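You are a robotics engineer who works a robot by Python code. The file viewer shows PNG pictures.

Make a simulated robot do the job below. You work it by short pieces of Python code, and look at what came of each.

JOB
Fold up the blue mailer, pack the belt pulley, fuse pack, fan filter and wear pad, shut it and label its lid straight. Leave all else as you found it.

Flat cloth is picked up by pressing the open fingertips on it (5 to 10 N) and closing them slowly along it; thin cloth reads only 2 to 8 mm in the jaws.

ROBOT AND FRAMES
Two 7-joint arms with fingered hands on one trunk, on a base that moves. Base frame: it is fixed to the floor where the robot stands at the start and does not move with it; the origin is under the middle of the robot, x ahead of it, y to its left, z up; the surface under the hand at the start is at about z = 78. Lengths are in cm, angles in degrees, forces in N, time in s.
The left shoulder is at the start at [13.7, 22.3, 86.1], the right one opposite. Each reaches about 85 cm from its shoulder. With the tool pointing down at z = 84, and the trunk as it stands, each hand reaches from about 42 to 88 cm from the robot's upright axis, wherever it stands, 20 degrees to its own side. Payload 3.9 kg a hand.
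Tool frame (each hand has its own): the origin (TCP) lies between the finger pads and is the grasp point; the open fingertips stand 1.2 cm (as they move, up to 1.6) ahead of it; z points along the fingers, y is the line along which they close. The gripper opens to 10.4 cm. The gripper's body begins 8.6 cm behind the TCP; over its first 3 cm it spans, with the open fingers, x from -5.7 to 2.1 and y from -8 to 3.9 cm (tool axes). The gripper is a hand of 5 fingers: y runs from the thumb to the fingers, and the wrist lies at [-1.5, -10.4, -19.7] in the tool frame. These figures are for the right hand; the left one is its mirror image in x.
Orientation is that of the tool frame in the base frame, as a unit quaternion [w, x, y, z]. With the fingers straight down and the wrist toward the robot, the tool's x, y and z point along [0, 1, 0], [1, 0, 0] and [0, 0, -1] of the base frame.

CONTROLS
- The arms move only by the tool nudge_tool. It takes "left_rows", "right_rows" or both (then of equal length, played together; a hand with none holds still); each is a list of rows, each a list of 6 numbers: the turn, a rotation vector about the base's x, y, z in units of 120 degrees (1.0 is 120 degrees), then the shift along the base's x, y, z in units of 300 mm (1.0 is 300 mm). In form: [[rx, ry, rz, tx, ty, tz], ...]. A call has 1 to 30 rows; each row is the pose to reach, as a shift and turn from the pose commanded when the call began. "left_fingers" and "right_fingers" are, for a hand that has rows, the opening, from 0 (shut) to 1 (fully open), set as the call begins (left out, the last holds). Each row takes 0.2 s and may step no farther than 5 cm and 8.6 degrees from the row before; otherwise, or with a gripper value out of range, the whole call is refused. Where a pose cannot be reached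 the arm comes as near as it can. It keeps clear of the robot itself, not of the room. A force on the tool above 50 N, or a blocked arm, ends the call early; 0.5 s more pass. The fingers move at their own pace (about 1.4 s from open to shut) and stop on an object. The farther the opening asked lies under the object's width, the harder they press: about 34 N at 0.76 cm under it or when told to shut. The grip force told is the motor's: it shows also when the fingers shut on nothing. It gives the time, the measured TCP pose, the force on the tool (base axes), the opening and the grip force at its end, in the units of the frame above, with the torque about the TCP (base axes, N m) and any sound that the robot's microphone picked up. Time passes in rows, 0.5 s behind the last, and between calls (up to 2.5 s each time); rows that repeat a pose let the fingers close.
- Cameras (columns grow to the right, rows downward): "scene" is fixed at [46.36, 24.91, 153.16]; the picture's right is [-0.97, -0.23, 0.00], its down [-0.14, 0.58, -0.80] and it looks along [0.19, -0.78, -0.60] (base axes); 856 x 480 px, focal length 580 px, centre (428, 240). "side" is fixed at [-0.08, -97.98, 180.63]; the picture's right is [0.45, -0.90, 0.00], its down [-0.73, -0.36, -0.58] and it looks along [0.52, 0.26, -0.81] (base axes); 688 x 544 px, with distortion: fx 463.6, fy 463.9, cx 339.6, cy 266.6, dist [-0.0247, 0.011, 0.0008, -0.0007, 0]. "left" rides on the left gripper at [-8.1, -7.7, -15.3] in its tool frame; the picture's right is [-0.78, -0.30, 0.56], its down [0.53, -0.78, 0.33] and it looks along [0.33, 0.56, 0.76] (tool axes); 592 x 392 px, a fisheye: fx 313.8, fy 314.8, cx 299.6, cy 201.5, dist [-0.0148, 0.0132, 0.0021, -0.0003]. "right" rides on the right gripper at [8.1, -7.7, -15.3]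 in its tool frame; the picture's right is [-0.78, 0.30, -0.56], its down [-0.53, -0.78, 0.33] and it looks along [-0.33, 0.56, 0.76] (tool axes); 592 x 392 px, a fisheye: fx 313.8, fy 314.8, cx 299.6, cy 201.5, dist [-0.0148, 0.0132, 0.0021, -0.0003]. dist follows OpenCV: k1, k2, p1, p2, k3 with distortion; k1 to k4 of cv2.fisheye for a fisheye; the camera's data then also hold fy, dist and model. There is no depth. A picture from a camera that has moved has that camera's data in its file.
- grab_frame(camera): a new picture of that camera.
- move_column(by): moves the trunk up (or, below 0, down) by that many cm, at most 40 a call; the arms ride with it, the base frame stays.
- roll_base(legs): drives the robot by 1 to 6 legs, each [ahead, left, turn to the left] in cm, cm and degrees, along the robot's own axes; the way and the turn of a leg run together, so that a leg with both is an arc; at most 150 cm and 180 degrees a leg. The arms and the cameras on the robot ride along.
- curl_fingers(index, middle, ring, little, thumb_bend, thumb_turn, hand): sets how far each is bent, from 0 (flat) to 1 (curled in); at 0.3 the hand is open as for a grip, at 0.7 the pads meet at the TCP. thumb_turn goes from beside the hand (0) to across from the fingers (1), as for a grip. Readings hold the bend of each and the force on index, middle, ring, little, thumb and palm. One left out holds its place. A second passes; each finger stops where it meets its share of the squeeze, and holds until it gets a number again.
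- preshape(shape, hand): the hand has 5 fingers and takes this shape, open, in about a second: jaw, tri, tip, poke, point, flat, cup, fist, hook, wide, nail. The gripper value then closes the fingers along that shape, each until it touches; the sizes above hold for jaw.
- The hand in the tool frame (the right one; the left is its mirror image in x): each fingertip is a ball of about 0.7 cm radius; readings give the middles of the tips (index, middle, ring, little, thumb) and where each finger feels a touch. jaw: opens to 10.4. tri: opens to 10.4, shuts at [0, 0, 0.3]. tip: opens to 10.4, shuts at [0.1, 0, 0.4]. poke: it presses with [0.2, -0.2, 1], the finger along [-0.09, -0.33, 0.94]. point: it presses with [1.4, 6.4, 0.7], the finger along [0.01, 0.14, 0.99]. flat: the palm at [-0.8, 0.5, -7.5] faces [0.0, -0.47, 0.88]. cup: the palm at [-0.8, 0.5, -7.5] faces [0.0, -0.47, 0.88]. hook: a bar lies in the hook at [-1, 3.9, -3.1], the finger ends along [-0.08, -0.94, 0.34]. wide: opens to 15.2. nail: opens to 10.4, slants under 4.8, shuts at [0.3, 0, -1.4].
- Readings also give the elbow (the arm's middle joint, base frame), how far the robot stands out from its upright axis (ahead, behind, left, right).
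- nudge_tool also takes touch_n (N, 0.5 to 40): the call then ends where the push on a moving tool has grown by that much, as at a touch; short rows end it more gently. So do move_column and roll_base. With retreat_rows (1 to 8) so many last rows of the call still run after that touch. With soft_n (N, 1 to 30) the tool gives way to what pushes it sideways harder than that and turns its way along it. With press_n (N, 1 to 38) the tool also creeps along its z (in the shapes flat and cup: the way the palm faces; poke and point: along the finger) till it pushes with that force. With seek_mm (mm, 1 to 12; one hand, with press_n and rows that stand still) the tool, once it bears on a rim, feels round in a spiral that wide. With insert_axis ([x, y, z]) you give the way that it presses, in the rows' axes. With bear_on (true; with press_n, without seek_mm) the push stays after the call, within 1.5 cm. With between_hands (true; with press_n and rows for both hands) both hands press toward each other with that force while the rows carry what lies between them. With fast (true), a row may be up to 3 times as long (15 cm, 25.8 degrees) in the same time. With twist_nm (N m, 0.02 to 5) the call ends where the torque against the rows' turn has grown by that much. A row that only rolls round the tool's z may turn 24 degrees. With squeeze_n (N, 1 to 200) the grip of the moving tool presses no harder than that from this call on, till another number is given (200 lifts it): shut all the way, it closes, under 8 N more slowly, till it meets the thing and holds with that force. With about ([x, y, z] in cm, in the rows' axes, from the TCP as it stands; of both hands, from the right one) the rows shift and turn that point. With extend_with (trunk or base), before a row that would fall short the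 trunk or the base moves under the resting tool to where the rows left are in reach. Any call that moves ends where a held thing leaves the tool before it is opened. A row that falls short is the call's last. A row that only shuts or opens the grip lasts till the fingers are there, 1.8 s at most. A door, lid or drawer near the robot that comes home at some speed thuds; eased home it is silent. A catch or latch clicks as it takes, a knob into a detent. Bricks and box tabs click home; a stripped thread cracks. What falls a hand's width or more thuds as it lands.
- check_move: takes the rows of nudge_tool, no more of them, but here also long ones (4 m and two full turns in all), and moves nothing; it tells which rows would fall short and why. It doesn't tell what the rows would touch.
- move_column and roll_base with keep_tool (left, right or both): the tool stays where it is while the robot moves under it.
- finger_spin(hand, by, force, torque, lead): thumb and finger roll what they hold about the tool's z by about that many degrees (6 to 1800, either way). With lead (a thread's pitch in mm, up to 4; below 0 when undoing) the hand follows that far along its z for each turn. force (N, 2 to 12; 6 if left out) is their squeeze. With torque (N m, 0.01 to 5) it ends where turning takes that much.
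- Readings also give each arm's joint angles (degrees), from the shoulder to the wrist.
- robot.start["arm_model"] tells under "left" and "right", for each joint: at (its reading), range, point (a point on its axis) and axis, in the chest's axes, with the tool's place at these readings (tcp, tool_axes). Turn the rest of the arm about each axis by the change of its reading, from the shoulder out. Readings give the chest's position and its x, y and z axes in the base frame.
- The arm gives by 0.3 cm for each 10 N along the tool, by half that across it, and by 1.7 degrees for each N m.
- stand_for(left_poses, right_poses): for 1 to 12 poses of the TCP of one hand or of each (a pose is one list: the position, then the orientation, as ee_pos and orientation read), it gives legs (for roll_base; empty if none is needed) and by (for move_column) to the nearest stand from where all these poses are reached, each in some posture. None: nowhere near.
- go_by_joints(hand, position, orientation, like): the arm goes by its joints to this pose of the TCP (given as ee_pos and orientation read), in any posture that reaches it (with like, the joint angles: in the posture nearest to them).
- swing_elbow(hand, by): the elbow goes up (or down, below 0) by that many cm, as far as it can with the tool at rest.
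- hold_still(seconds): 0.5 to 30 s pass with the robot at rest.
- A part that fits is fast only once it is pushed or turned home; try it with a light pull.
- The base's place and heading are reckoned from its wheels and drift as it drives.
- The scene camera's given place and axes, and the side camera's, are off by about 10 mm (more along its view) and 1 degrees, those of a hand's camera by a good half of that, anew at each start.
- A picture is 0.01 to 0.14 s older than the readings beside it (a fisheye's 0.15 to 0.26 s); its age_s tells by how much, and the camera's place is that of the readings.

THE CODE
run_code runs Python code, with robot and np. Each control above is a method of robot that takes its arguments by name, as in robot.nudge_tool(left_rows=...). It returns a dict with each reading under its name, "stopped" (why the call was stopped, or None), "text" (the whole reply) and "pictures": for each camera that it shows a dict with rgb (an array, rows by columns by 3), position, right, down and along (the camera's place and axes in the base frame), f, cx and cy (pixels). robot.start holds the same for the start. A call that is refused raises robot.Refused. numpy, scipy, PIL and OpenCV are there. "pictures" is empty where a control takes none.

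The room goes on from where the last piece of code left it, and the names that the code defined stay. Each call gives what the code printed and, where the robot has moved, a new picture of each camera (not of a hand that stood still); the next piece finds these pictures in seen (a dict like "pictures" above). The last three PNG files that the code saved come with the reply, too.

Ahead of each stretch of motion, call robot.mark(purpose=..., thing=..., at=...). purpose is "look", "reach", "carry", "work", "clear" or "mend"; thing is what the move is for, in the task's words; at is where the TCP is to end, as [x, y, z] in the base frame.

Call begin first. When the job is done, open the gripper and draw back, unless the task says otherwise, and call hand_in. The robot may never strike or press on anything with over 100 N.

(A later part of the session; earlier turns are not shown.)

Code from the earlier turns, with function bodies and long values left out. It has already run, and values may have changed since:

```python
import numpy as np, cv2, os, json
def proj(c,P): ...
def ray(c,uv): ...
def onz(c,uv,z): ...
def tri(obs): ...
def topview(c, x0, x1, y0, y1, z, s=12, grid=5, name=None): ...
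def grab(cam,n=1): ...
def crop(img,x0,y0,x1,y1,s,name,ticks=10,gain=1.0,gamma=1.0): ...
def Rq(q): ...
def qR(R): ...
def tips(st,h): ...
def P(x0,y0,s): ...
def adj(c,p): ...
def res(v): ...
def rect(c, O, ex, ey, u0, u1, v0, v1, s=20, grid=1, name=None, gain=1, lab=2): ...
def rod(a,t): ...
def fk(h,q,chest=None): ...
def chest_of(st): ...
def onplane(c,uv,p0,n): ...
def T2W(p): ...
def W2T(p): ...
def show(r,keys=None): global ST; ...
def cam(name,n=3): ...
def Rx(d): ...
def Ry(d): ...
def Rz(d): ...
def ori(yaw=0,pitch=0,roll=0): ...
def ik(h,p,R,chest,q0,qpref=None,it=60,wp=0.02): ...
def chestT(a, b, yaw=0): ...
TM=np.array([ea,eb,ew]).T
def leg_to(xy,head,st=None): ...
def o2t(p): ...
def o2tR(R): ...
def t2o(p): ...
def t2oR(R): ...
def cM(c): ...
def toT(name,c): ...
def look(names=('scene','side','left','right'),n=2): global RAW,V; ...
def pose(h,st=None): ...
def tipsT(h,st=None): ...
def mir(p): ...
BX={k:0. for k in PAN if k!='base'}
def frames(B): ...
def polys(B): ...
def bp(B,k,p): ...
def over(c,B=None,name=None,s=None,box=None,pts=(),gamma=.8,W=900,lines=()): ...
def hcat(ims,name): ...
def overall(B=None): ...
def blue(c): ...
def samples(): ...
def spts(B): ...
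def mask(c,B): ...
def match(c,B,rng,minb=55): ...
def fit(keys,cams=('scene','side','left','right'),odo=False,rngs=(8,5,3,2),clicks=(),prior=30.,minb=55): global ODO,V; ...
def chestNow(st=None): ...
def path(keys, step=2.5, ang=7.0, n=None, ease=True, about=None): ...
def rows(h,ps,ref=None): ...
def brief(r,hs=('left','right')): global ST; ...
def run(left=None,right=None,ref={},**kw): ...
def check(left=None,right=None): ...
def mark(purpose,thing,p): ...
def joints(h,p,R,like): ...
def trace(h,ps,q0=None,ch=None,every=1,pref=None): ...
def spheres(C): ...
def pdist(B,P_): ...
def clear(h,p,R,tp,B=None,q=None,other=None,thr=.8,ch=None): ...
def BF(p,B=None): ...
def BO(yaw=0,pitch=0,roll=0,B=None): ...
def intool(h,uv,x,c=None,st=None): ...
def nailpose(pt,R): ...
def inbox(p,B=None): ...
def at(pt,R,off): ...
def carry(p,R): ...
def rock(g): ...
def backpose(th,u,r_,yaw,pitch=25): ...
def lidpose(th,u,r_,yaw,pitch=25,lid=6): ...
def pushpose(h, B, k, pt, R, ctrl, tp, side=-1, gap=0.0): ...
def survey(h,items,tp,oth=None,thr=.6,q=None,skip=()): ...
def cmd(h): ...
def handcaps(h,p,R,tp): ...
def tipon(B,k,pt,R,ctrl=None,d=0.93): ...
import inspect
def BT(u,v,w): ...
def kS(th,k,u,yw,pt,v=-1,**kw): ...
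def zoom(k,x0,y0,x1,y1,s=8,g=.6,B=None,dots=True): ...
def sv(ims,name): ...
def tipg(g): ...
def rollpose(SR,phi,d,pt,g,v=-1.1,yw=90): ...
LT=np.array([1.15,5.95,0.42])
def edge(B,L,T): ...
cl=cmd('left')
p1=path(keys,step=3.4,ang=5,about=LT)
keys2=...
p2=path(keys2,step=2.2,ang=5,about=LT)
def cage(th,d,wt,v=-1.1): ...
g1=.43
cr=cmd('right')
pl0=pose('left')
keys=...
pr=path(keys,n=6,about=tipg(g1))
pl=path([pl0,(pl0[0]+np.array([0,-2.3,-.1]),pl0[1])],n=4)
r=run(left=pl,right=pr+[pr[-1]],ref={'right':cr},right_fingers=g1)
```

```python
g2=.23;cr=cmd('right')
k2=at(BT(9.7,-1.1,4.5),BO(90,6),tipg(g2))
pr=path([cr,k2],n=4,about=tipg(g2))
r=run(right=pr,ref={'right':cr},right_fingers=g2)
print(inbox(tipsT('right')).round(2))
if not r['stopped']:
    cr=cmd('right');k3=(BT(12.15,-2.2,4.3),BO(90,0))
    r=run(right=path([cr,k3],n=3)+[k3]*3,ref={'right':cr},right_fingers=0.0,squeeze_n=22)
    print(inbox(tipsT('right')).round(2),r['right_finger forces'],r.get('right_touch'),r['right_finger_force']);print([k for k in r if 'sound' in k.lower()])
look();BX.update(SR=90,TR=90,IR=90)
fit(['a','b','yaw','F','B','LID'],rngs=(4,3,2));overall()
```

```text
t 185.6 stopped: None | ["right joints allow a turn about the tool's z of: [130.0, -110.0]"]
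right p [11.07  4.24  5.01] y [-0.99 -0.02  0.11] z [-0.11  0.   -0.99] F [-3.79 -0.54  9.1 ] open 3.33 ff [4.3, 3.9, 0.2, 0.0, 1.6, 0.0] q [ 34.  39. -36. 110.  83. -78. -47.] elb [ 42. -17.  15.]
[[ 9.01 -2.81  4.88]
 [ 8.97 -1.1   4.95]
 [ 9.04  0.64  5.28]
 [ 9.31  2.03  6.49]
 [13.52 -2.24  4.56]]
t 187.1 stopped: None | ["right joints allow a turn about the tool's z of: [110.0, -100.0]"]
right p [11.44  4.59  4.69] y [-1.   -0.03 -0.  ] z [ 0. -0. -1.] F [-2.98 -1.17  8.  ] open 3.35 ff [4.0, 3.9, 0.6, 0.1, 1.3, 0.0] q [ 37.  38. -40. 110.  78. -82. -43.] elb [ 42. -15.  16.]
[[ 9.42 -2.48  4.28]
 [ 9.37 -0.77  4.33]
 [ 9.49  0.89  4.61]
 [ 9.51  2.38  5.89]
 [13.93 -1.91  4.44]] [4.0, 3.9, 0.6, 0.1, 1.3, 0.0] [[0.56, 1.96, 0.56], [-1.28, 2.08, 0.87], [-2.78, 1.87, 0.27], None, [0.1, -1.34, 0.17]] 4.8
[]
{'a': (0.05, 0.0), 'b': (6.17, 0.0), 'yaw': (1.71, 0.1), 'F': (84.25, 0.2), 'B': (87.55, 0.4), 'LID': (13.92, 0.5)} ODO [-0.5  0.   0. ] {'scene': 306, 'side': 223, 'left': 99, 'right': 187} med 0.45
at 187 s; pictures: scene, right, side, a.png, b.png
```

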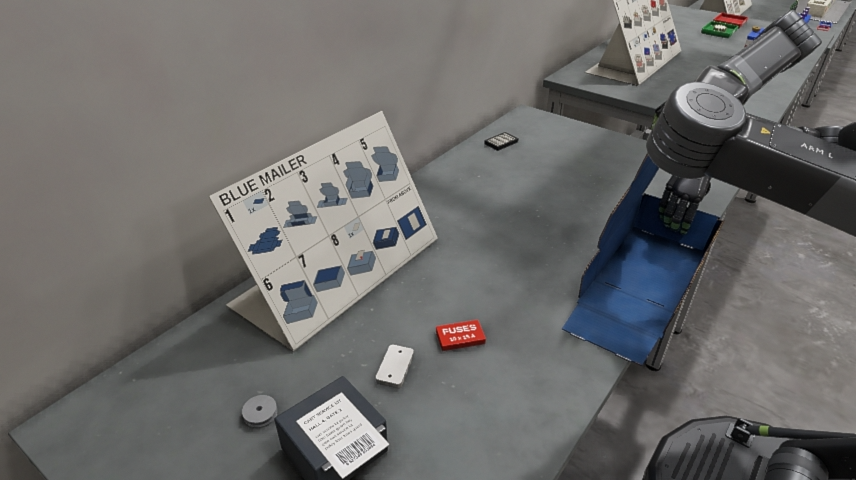

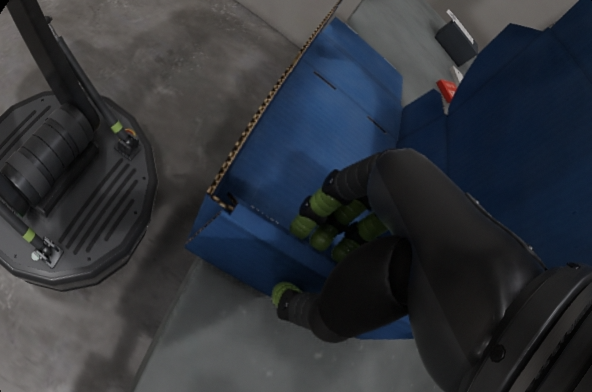

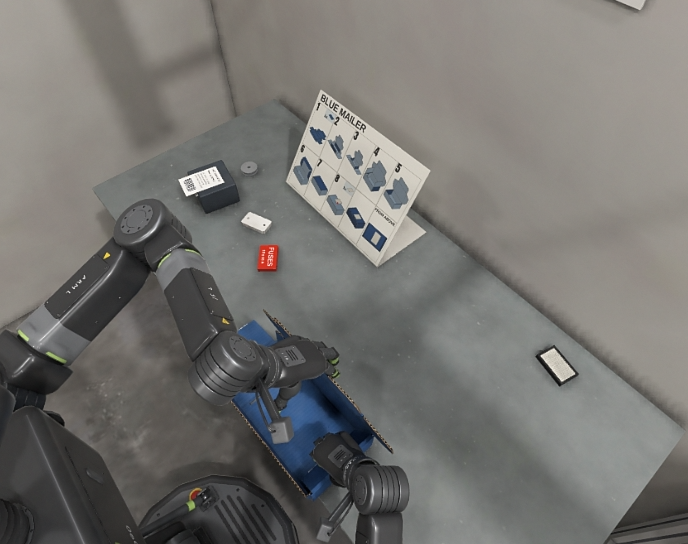

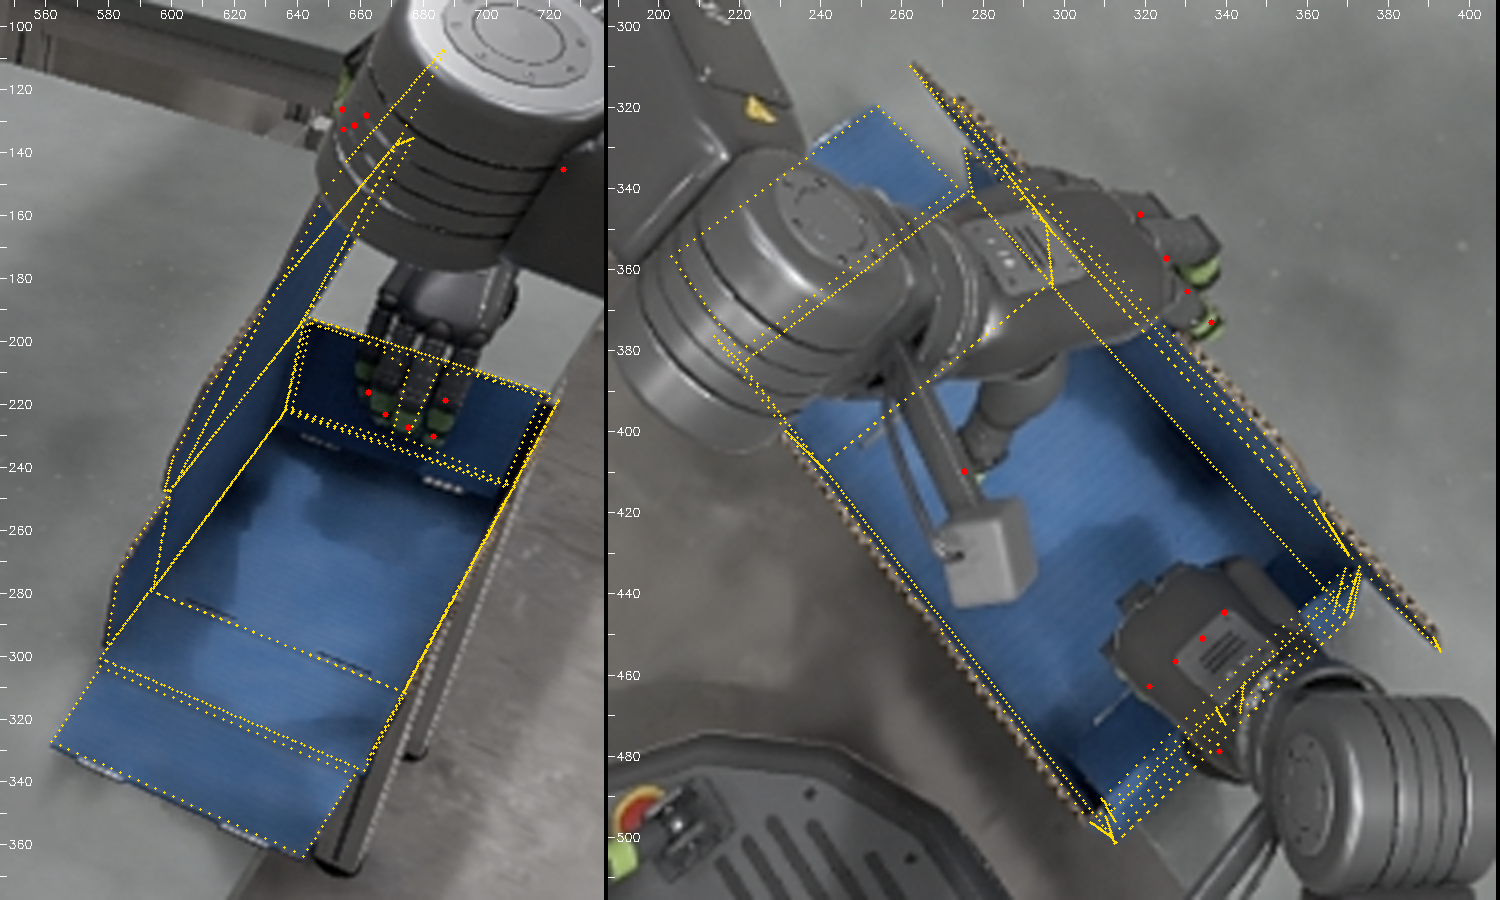

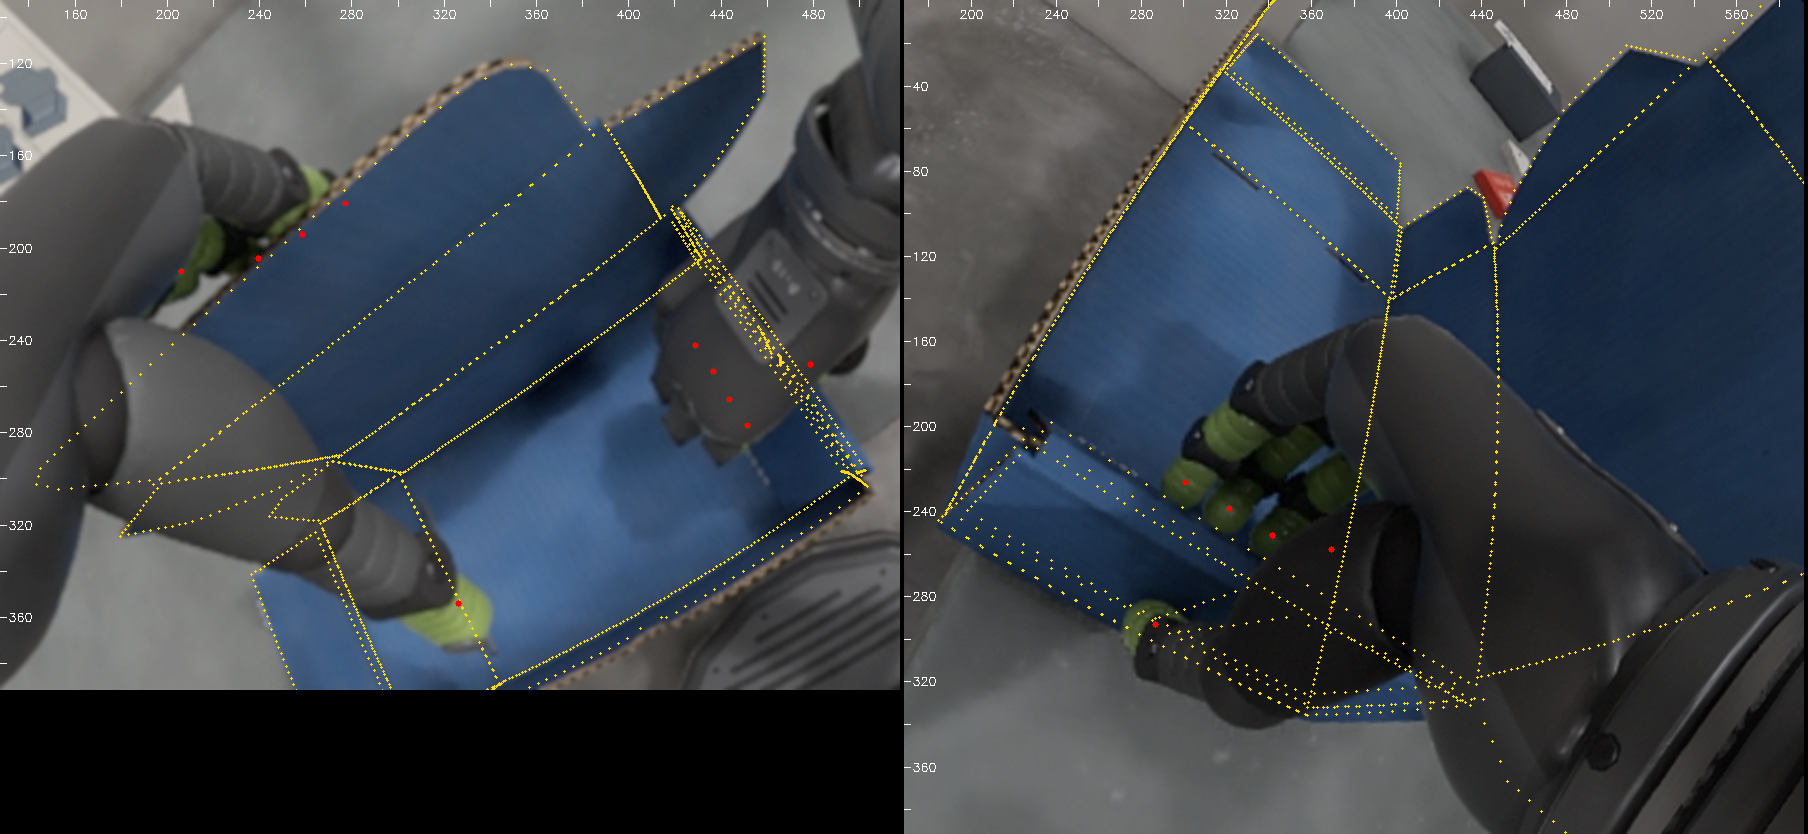

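```python
print(ST['text'])
BX.update(SR=88,TR=78,IR=77)
sv([zoom('right',175,160,300,290,7,g=.45,dots=False),zoom('right',175,160,300,290,7,g=.45)],'a.png')
sv([zoom('scene',620,180,740,270,7,g=.45),zoom('left',420,230,520,330,7,g=.5)],'b.png')
```

```text
time_s: 187.1
left_ee_pos: [21.17, -80.78, 106.17]
left_orientation: [-0.016, 0.854, 0.52, -0.012]
left_wrist_force: [0.1, 0.3, 1.1]
left_mean force: [0.3, -0.46, 0.55]
left_moment: [-0.01, 0.01, 0.04]
left_opening: 9.97
left_finger_force: 0.0
left_shape: jaw
left_bend: [0.3, 0.3, 0.3, 0.3, 0.07, 0.97]
left_finger forces: [0.2, 0.1, 0.1, 0.1, 0.1, 0.1]
left_fingertips: [[-0.59, 5.87, 0.29], [1.15, 5.88, 0.31], [2.78, 5.92, -0.02], [4.32, 5.67, -1.94], [-0.05, -5.86, 0.15]]
left_joint angles: [104.0, 15.8, -79.3, 114.2, 70.2, -100.4, 91.3]
left_elbow: [28.7, -49.27, 121.85]
right_ee_pos: [15.92, -87.81, 82.87]
right_orientation: [-0.002, 0.189, 0.982, -0.002]
right_wrist_force: [0.1, 3.2, 8.0]
right_mean force: [0.46, 3.07, 8.52]
right_moment: [0.17, -0.11, 0.03]
right_opening: 3.35
right_finger_force: 4.8
right_shape: jaw
right_bend: [0.57, 0.56, 0.58, 0.6, 0.58, 1.0]
right_finger forces: [4.0, 3.9, 0.6, 0.1, 1.3, 0.0]
right_fingertips: [[0.61, 2.41, 0.4], [-1.1, 2.46, 0.34], [-2.76, 2.33, 0.06], [-4.24, 2.3, -1.22], [0.05, -2.1, 0.26]]
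right_touch: [[0.56, 1.96, 0.56], [-1.28, 2.08, 0.87], [-2.78, 1.87, 0.27], -, [0.1, -1.34, 0.17]]
right_joint angles: [37.3, 38.3, -40.0, 110.4, 78.1, -81.9, -42.9]
right_elbow: [-14.05, -107.81, 94.23]
right joints allow a turn about the tool's z of: [110.0, -100.0]
trunk travel left (down, up): [-26.5, 12.6]
robot x, y, heading: [-14.32, -61.89, -23.7]
stands out: [47.9, 38.4, 35.4, 49.5]
chest position: [-15.64, -61.67, 115.34]
chest axes: [[0.9136, -0.4028, -0.0556], [0.4035, 0.915, 0.0002], [0.0508, -0.0227, 0.9985]]
at 187 s; pictures: a.png, b.png
```

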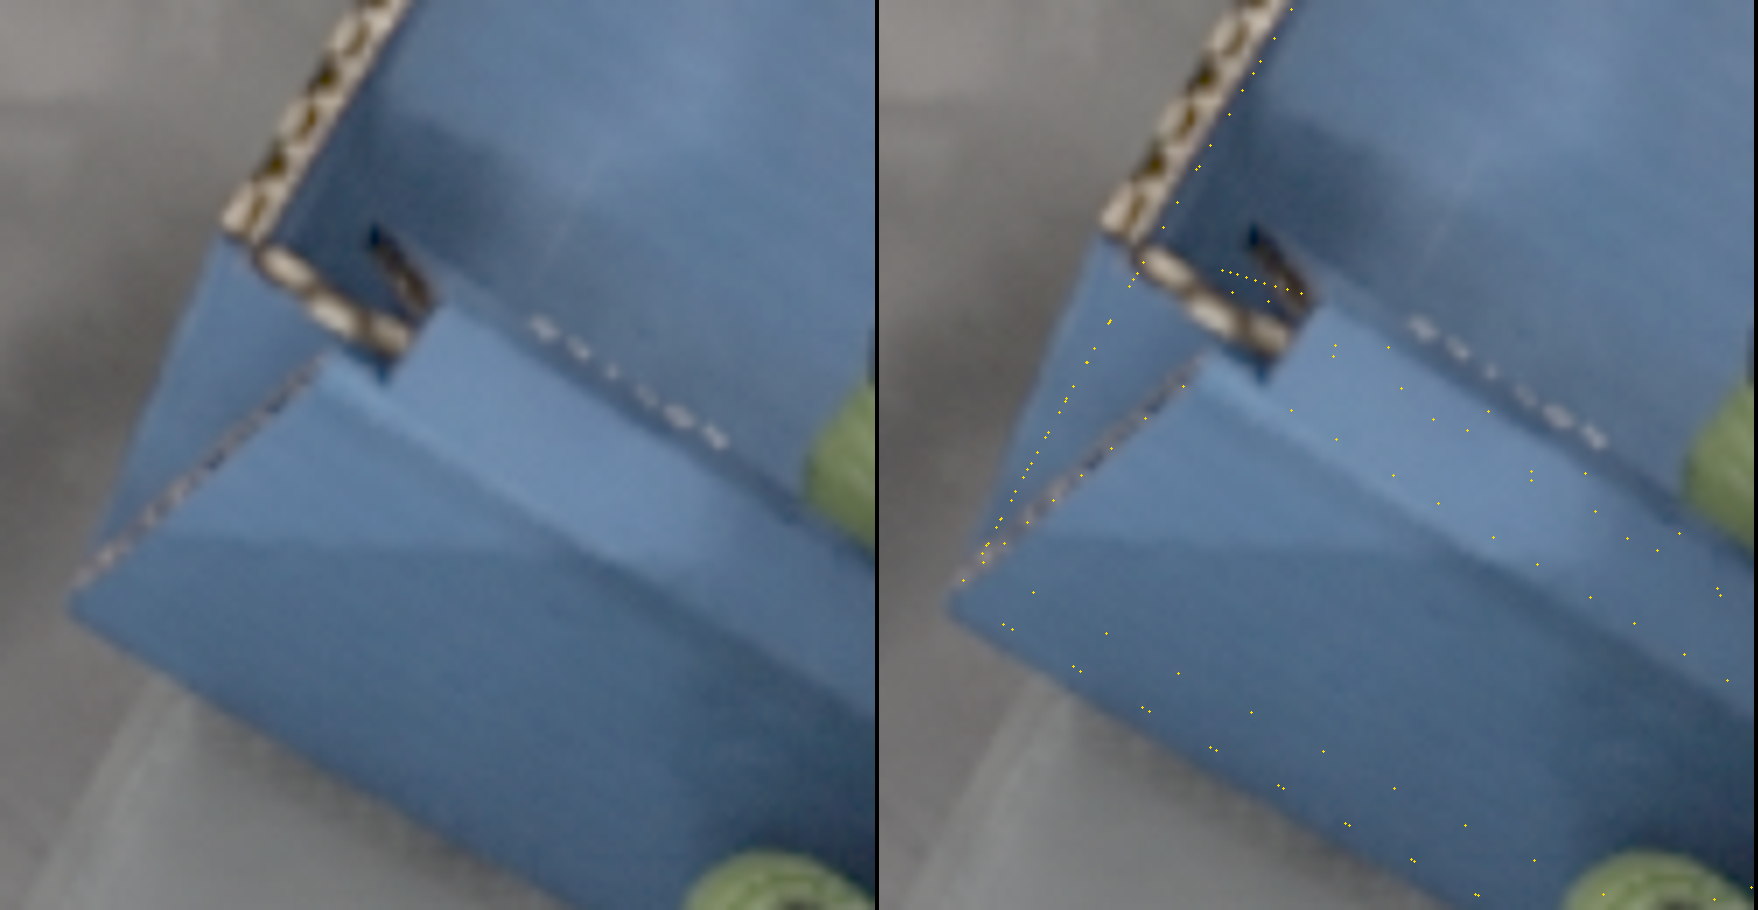

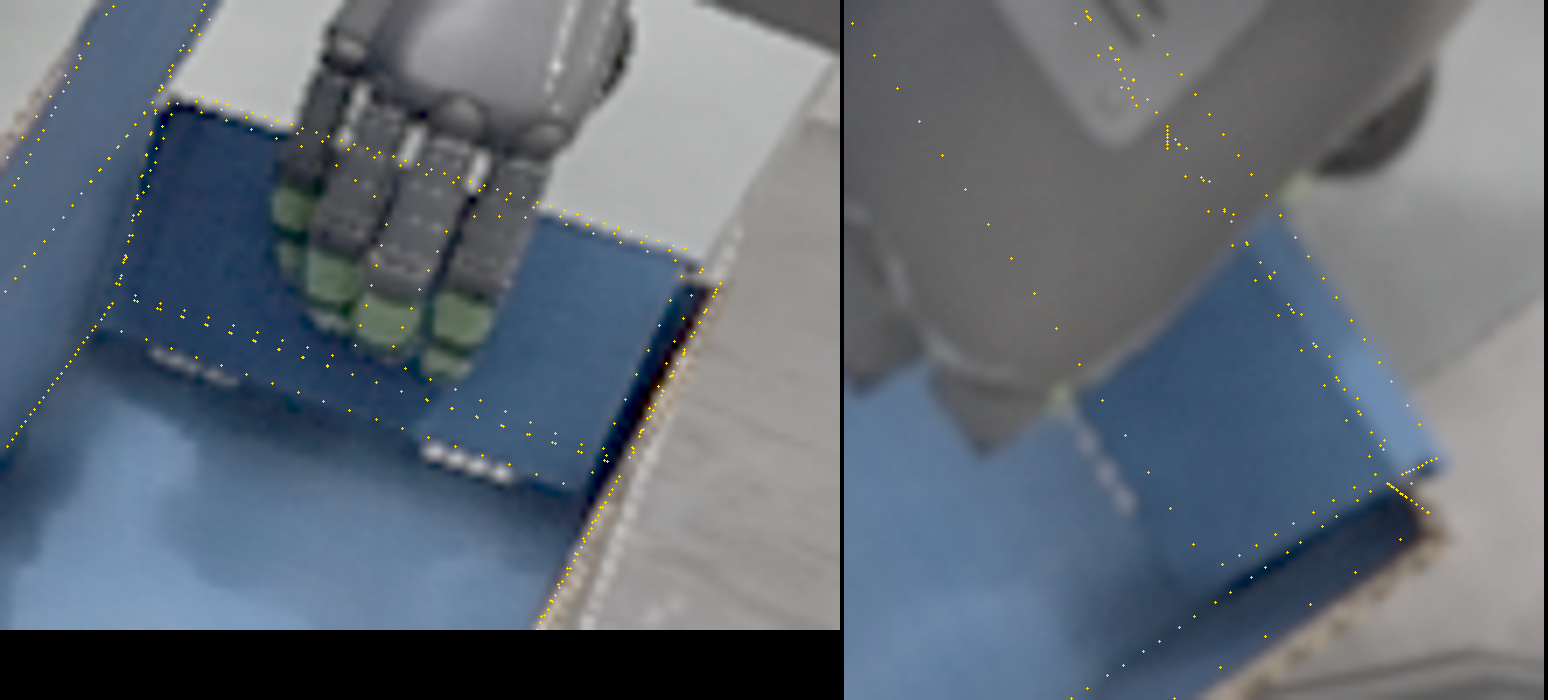

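```python
cr=cmd('right');print(inbox(cr[0]))
k3=(BT(11.9,-1.9,4.6),BO(90,0))
r=run(right=path([cr,k3],n=2)+[k3]*5,ref={'right':cr},right_fingers=0.0,squeeze_n=200)
print(inbox(tipsT('right')).round(2),r['right_finger forces'],r.get('right_touch'),r['right_finger_force'])
```

```text
[11.67 -2.28  4.36]
t 188.9 stopped: None | ["right joints allow a turn about the tool's z of: [110.0, -100.0]"]
right p [11.97  4.76  4.62] y [-1.   -0.04 -0.  ] z [ 0. -0. -1.] F [ 0.25 -0.33  2.1 ] open 2.86 ff [4.5, 2.7, 0.8, 0.0, 8.4, 0.0] q [ 38.  38. -40. 109.  79. -82. -44.] elb [ 41. -15.  16.]
[[ 9.74 -2.41  4.23]
 [ 9.63 -0.63  4.23]
 [ 9.78  0.98  4.56]
 [ 9.91  2.44  5.78]
 [13.69 -1.84  4.42]] [4.5, 2.7, 0.8, 0.0, 8.4, 0.0] [[0.63, 1.68, 0.53], [-1.15, 1.8, 0.74], [-2.77, 1.5, 0.31], None, [0.15, -1.34, 0.24]] 14.1
at 189 s; pictures: scene, right, side
```

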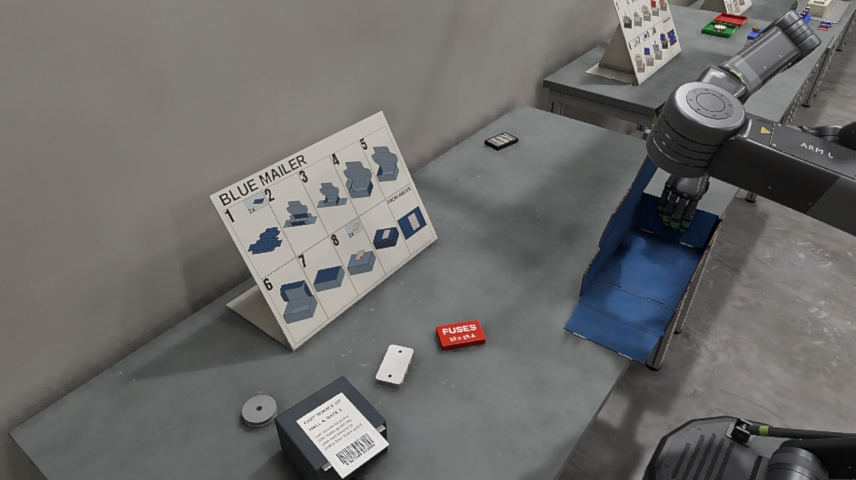

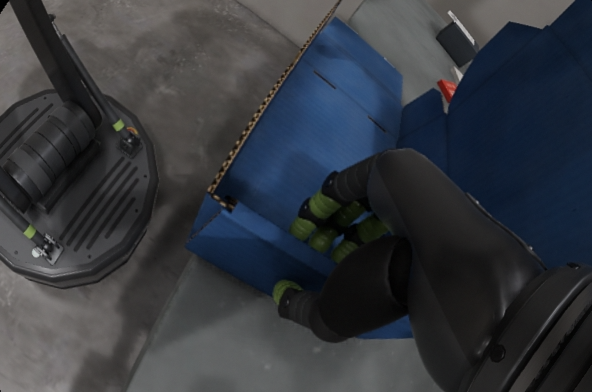

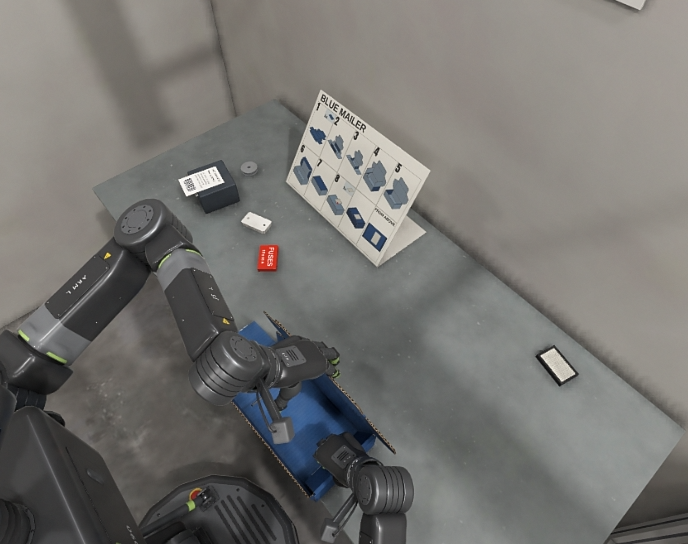

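```python
r=robot.curl_fingers(index=.75,middle=.75,ring=.75,little=.65,thumb_bend=.7,hand='right');brief(r,['right'])
print(inbox(tipsT('right')).round(2),r['right_finger forces'],r['right_bend'],r['right_finger_force'])
look();fit(['a','b','yaw','B','LID'],rngs=(4,3,2))
BX.update(SR=89,TR=80,IR=82,F=82)
sv([zoom('right',175,160,300,290,7,g=.45),zoom('scene',620,180,740,270,7,g=.45)],'a.png')
```

```text
t 190.3 stopped: None | []
right p [11.72  4.78  4.66] y [-1.   -0.03  0.  ] z [ 0.  0. -1.] F [-0.96 -0.3   4.  ] open 2.3 ff [5.3, 4.5, 1.4, 0.1, 8.4, 0.1] q [ 38.  38. -40. 110.  79. -82. -44.] elb [ 41. -15.  16.]
[[10.37 -2.57  4.07]
 [10.31 -0.45  4.57]
 [10.45  0.98  4.79]
 [10.02  2.43  5.84]
 [13.95 -1.44  4.16]] [5.3, 4.5, 1.4, 0.1, 8.4, 0.1] [0.63, 0.68, 0.68, 0.65, 0.68, 1.0] 9.7
{'a': (0.56, 0.0), 'b': (6.85, 0.0), 'yaw': (1.32, 0.1), 'B': (89.71, 0.4), 'LID': (12.38, 0.5)} ODO [-0.5  0.   0. ] {'scene': 291, 'side': 260, 'left': 94, 'right': 147} med 0.67
at 190 s; pictures: scene, right, side, a.png
```

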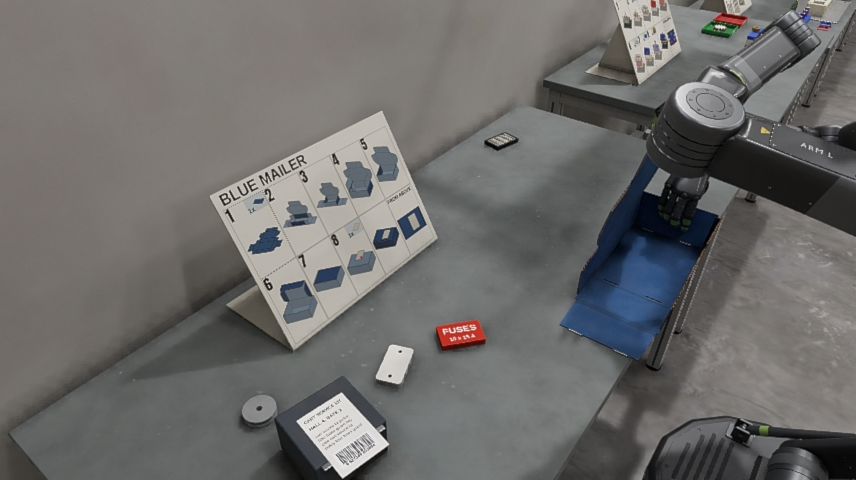

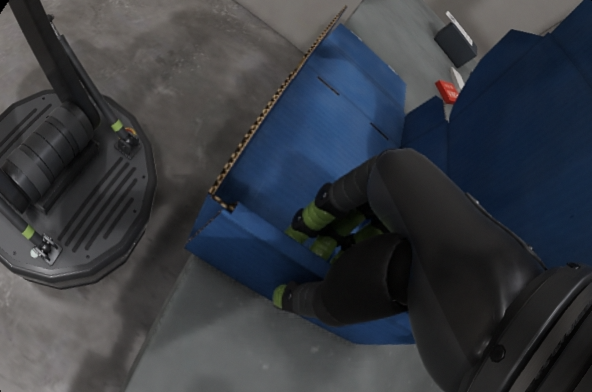

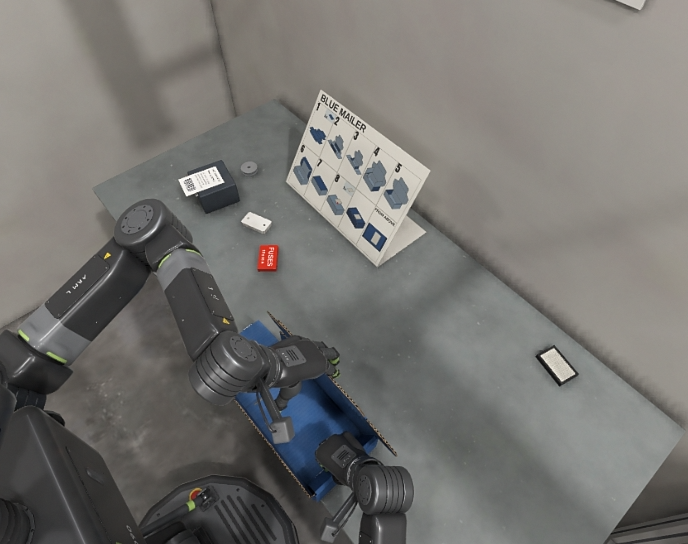

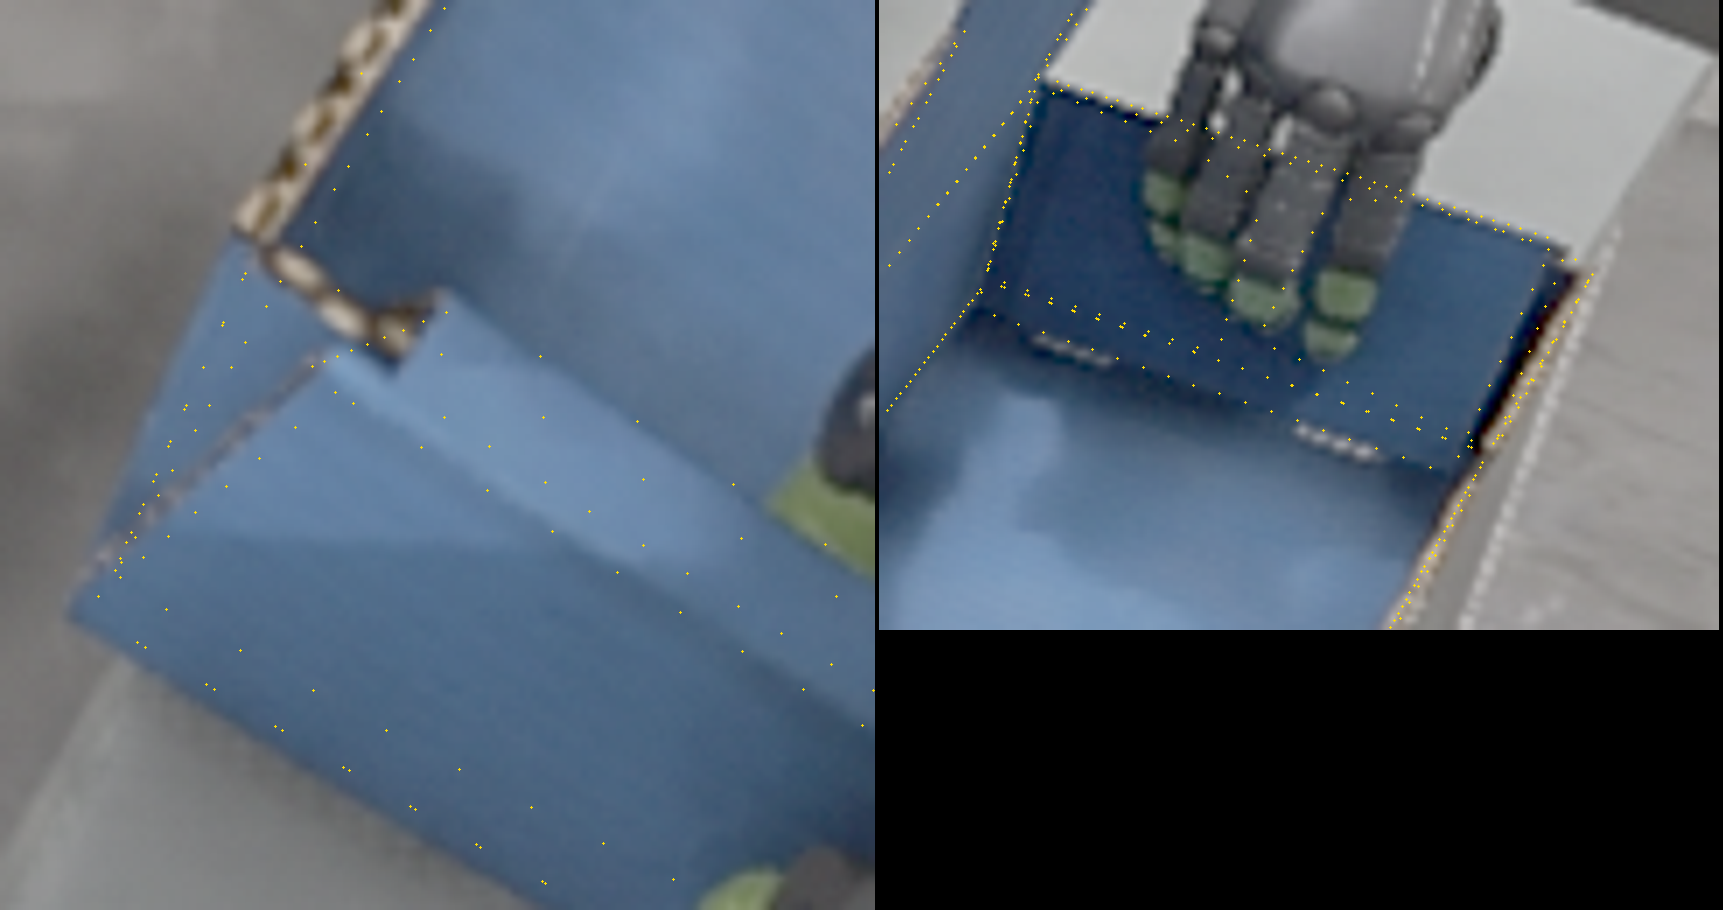

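```python
r=robot.hold_still(seconds=0.5);brief(r,['right'])
print(inbox(tipsT('right')).round(2),r['right_finger forces'],r['right_bend'],r['right_finger_force'],r['right_touch'],r['right_moment'])
```

```text
t 190.8 stopped: None | []
right p [11.94  4.99  4.68] y [-1.   -0.03  0.  ] z [-0.  0. -1.] F [0.76 0.   3.8 ] open 2.08 ff [7.7, 8.1, 4.1, 0.0, 19.4, 0.0] q [ 37.  39. -40. 110.  79. -82. -44.] elb [ 42. -15.  16.]
[[ 9.74 -2.95  4.13]
 [ 9.78 -1.01  4.43]
 [ 9.96  0.63  4.62]
 [ 9.72  2.04  5.87]
 [13.18 -1.68  4.3 ]] [7.7, 8.1, 4.1, 0.0, 19.4, 0.0] [0.61, 0.66, 0.66, 0.65, 0.68, 1.0] 19.7 [[0.87, 1.18, 0.84], [-1.33, 1.13, 0.73], [-2.77, 0.91, 0.08], None, [-0.45, -1.27, 0.38]] [0.18, -0.14, -0.04]
at 191 s; pictures: scene, side
```

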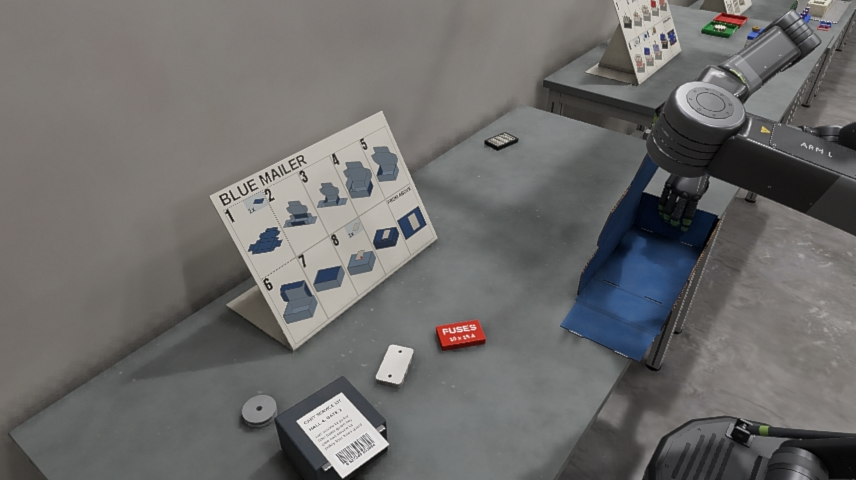

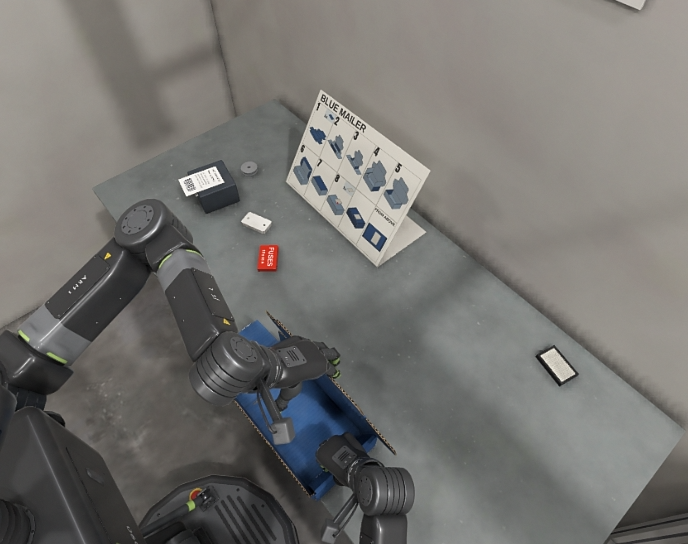

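```python
look(n=4);fit(['a','b','yaw','B','LID'],cams=('scene','side','left'),rngs=(4,3,2))
sv([zoom('right',195,175,275,255,11,g=.45,dots=False),zoom('scene',630,185,735,260,8,g=.4,dots=False)],'a.png')
sv([zoom('left',400,160,520,330,6,g=.5,dots=False),zoom('side',295,420,385,505,10,g=.5,dots=False)],'b.png')
print(inbox(tipsT('right')).round(2))
```

```text
{'a': (0.51, 0.0), 'b': (6.99, 0.0), 'yaw': (1.88, 0.1), 'B': (90.9, 0.4), 'LID': (11.35, 0.5)} ODO [-0.5  0.   0. ] {'scene': 293, 'side': 214, 'left': 95} med 0.66
[[ 9.77 -3.18  4.13]
 [ 9.83 -1.24  4.43]
 [10.02  0.39  4.62]
 [ 9.79  1.8   5.87]
 [13.22 -1.95  4.3 ]]
at 191 s; pictures: a.png, b.png
```

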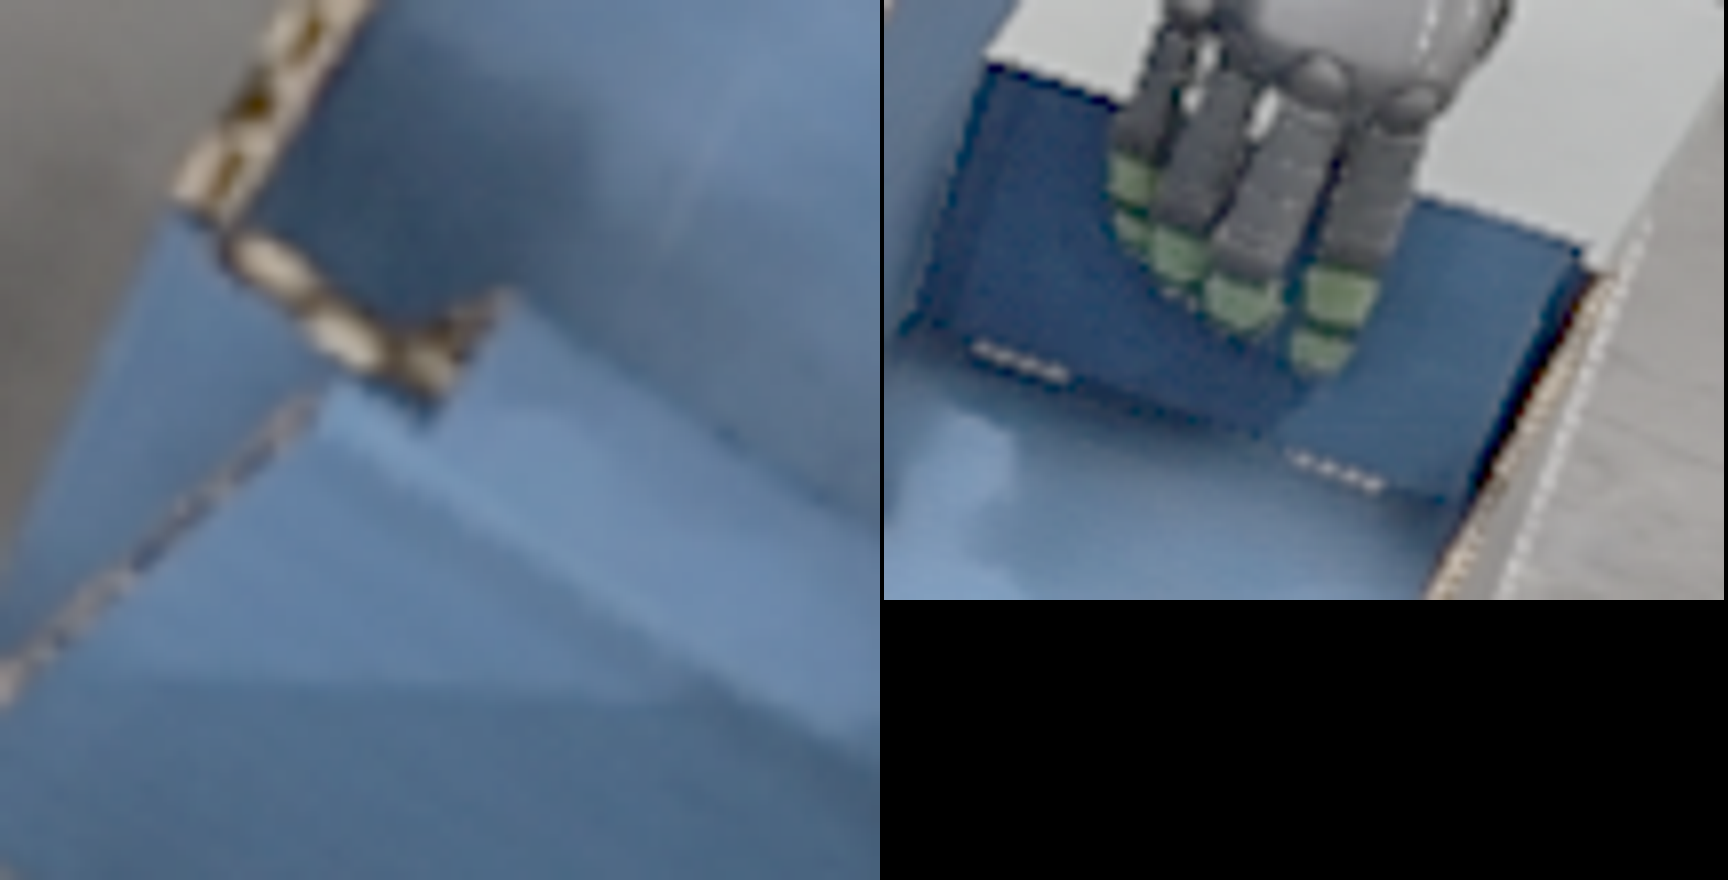

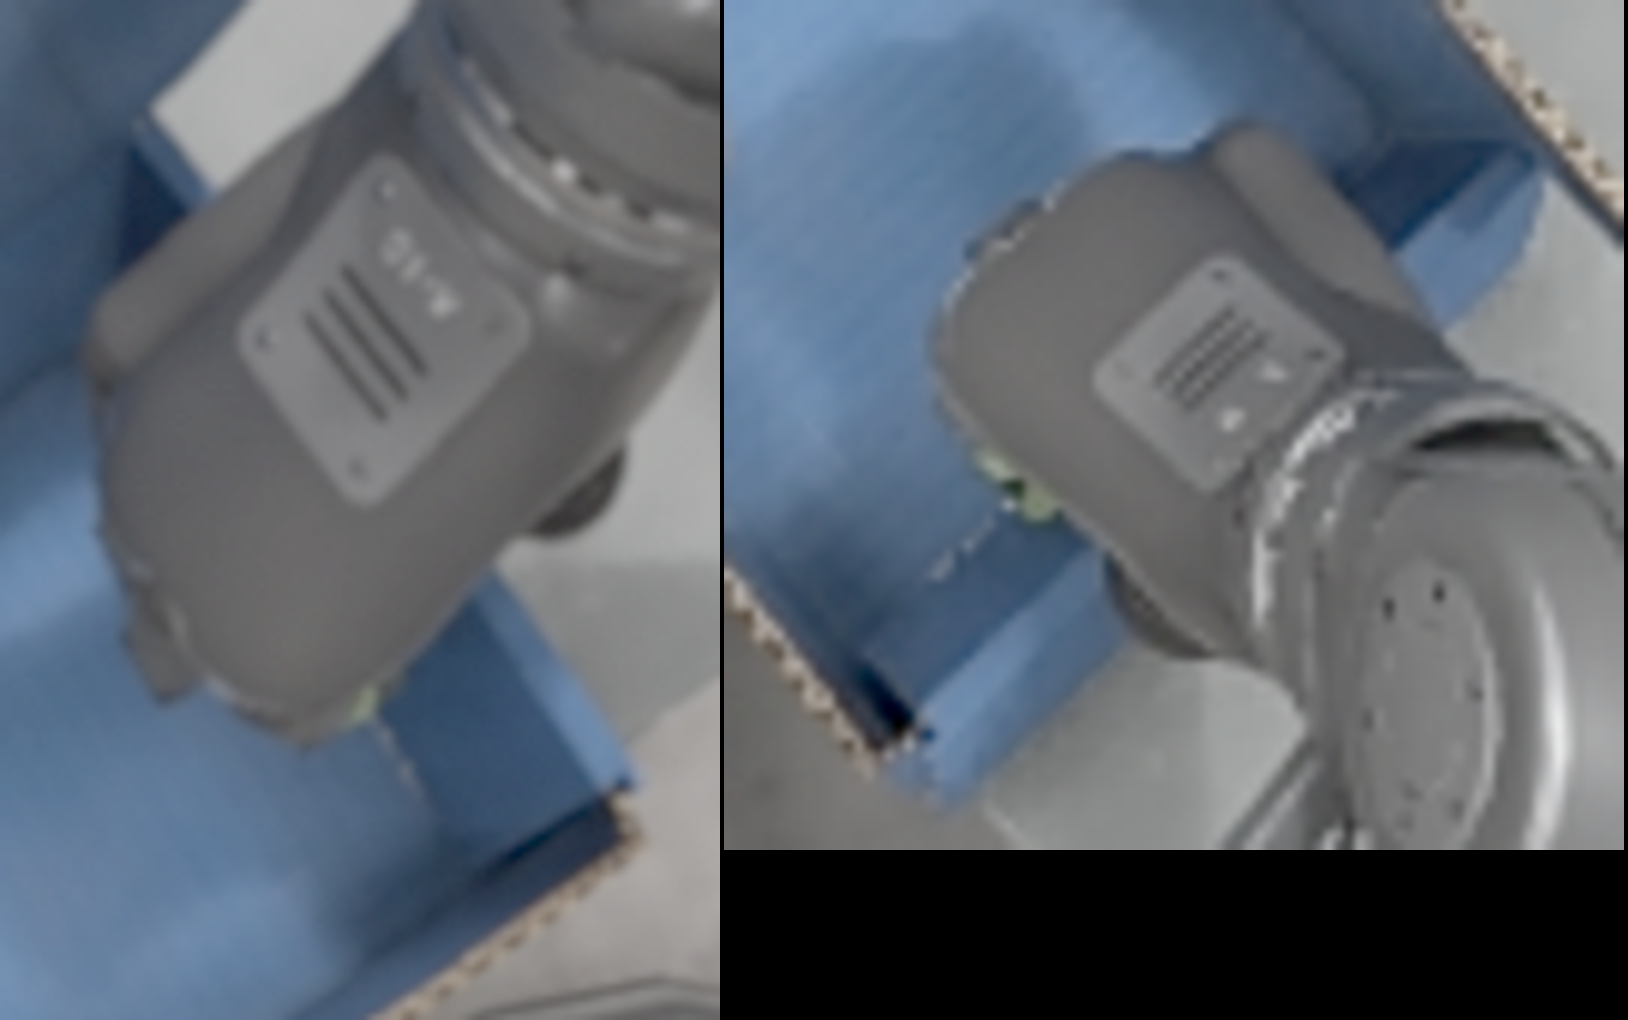

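```python
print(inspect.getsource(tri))
def ray(c,uv): 
    p=onz(c,np.array(uv,float),0.);return np.array(c['position']),np.ravel(p)-np.array(c['position'])
def tri2(obs):
    A=np.zeros((3,3));b=np.zeros(3)
    for k,uv in obs:
        o,d=ray(V[k],uv);d=d/np.linalg.norm(d);M=np.eye(3)-np.outer(d,d);A+=M;b+=M@o
    X=np.linalg.solve(A,b);return X,[np.round(proj(V[k],X)[0]-uv,1) for k,uv in obs]
X,e=tri2([('scene',(692.1,245.4)),('side',(315.6,477.3)),('left',(469.5,291.2))]);print('tab front end',inbox(X).round(2),e)
X,e=tri2([('scene',(680.25,241.6)),('side',(323.1,470.0))]);print('tab rear end',inbox(X).round(2),e)
X,e=tri2([('scene',(716.8,215.0)),('side',(313.6,491.5)),('left',(500.7,290.5)),('right',(240.9,200.9))]);print('strip inner front',inbox(X).round(2),e)
X,e=tri2([('scene',(721.,218.3)),('side',(309.3,496.2)),('left',(505.3,297.5)),('right',(211.8,193.1))]);print('front wall corner',inbox(X).round(2),e)
X,e=tri2([('left',(505.3,289.7)),('right',(224.0,210.9))]);print('outer corner',inbox(X).round(2),e)
```

```text
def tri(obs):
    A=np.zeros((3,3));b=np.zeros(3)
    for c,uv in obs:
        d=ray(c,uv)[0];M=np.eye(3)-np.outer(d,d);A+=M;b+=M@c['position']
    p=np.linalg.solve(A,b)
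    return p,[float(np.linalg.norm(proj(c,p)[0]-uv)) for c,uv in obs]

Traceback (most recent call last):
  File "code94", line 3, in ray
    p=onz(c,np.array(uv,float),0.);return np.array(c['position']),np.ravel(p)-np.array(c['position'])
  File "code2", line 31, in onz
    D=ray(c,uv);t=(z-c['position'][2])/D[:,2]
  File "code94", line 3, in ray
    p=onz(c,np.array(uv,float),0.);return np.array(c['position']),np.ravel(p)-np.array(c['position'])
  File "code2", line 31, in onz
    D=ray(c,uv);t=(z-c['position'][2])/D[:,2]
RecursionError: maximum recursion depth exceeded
at 191 s; pictures: none, as the robot has not moved
```

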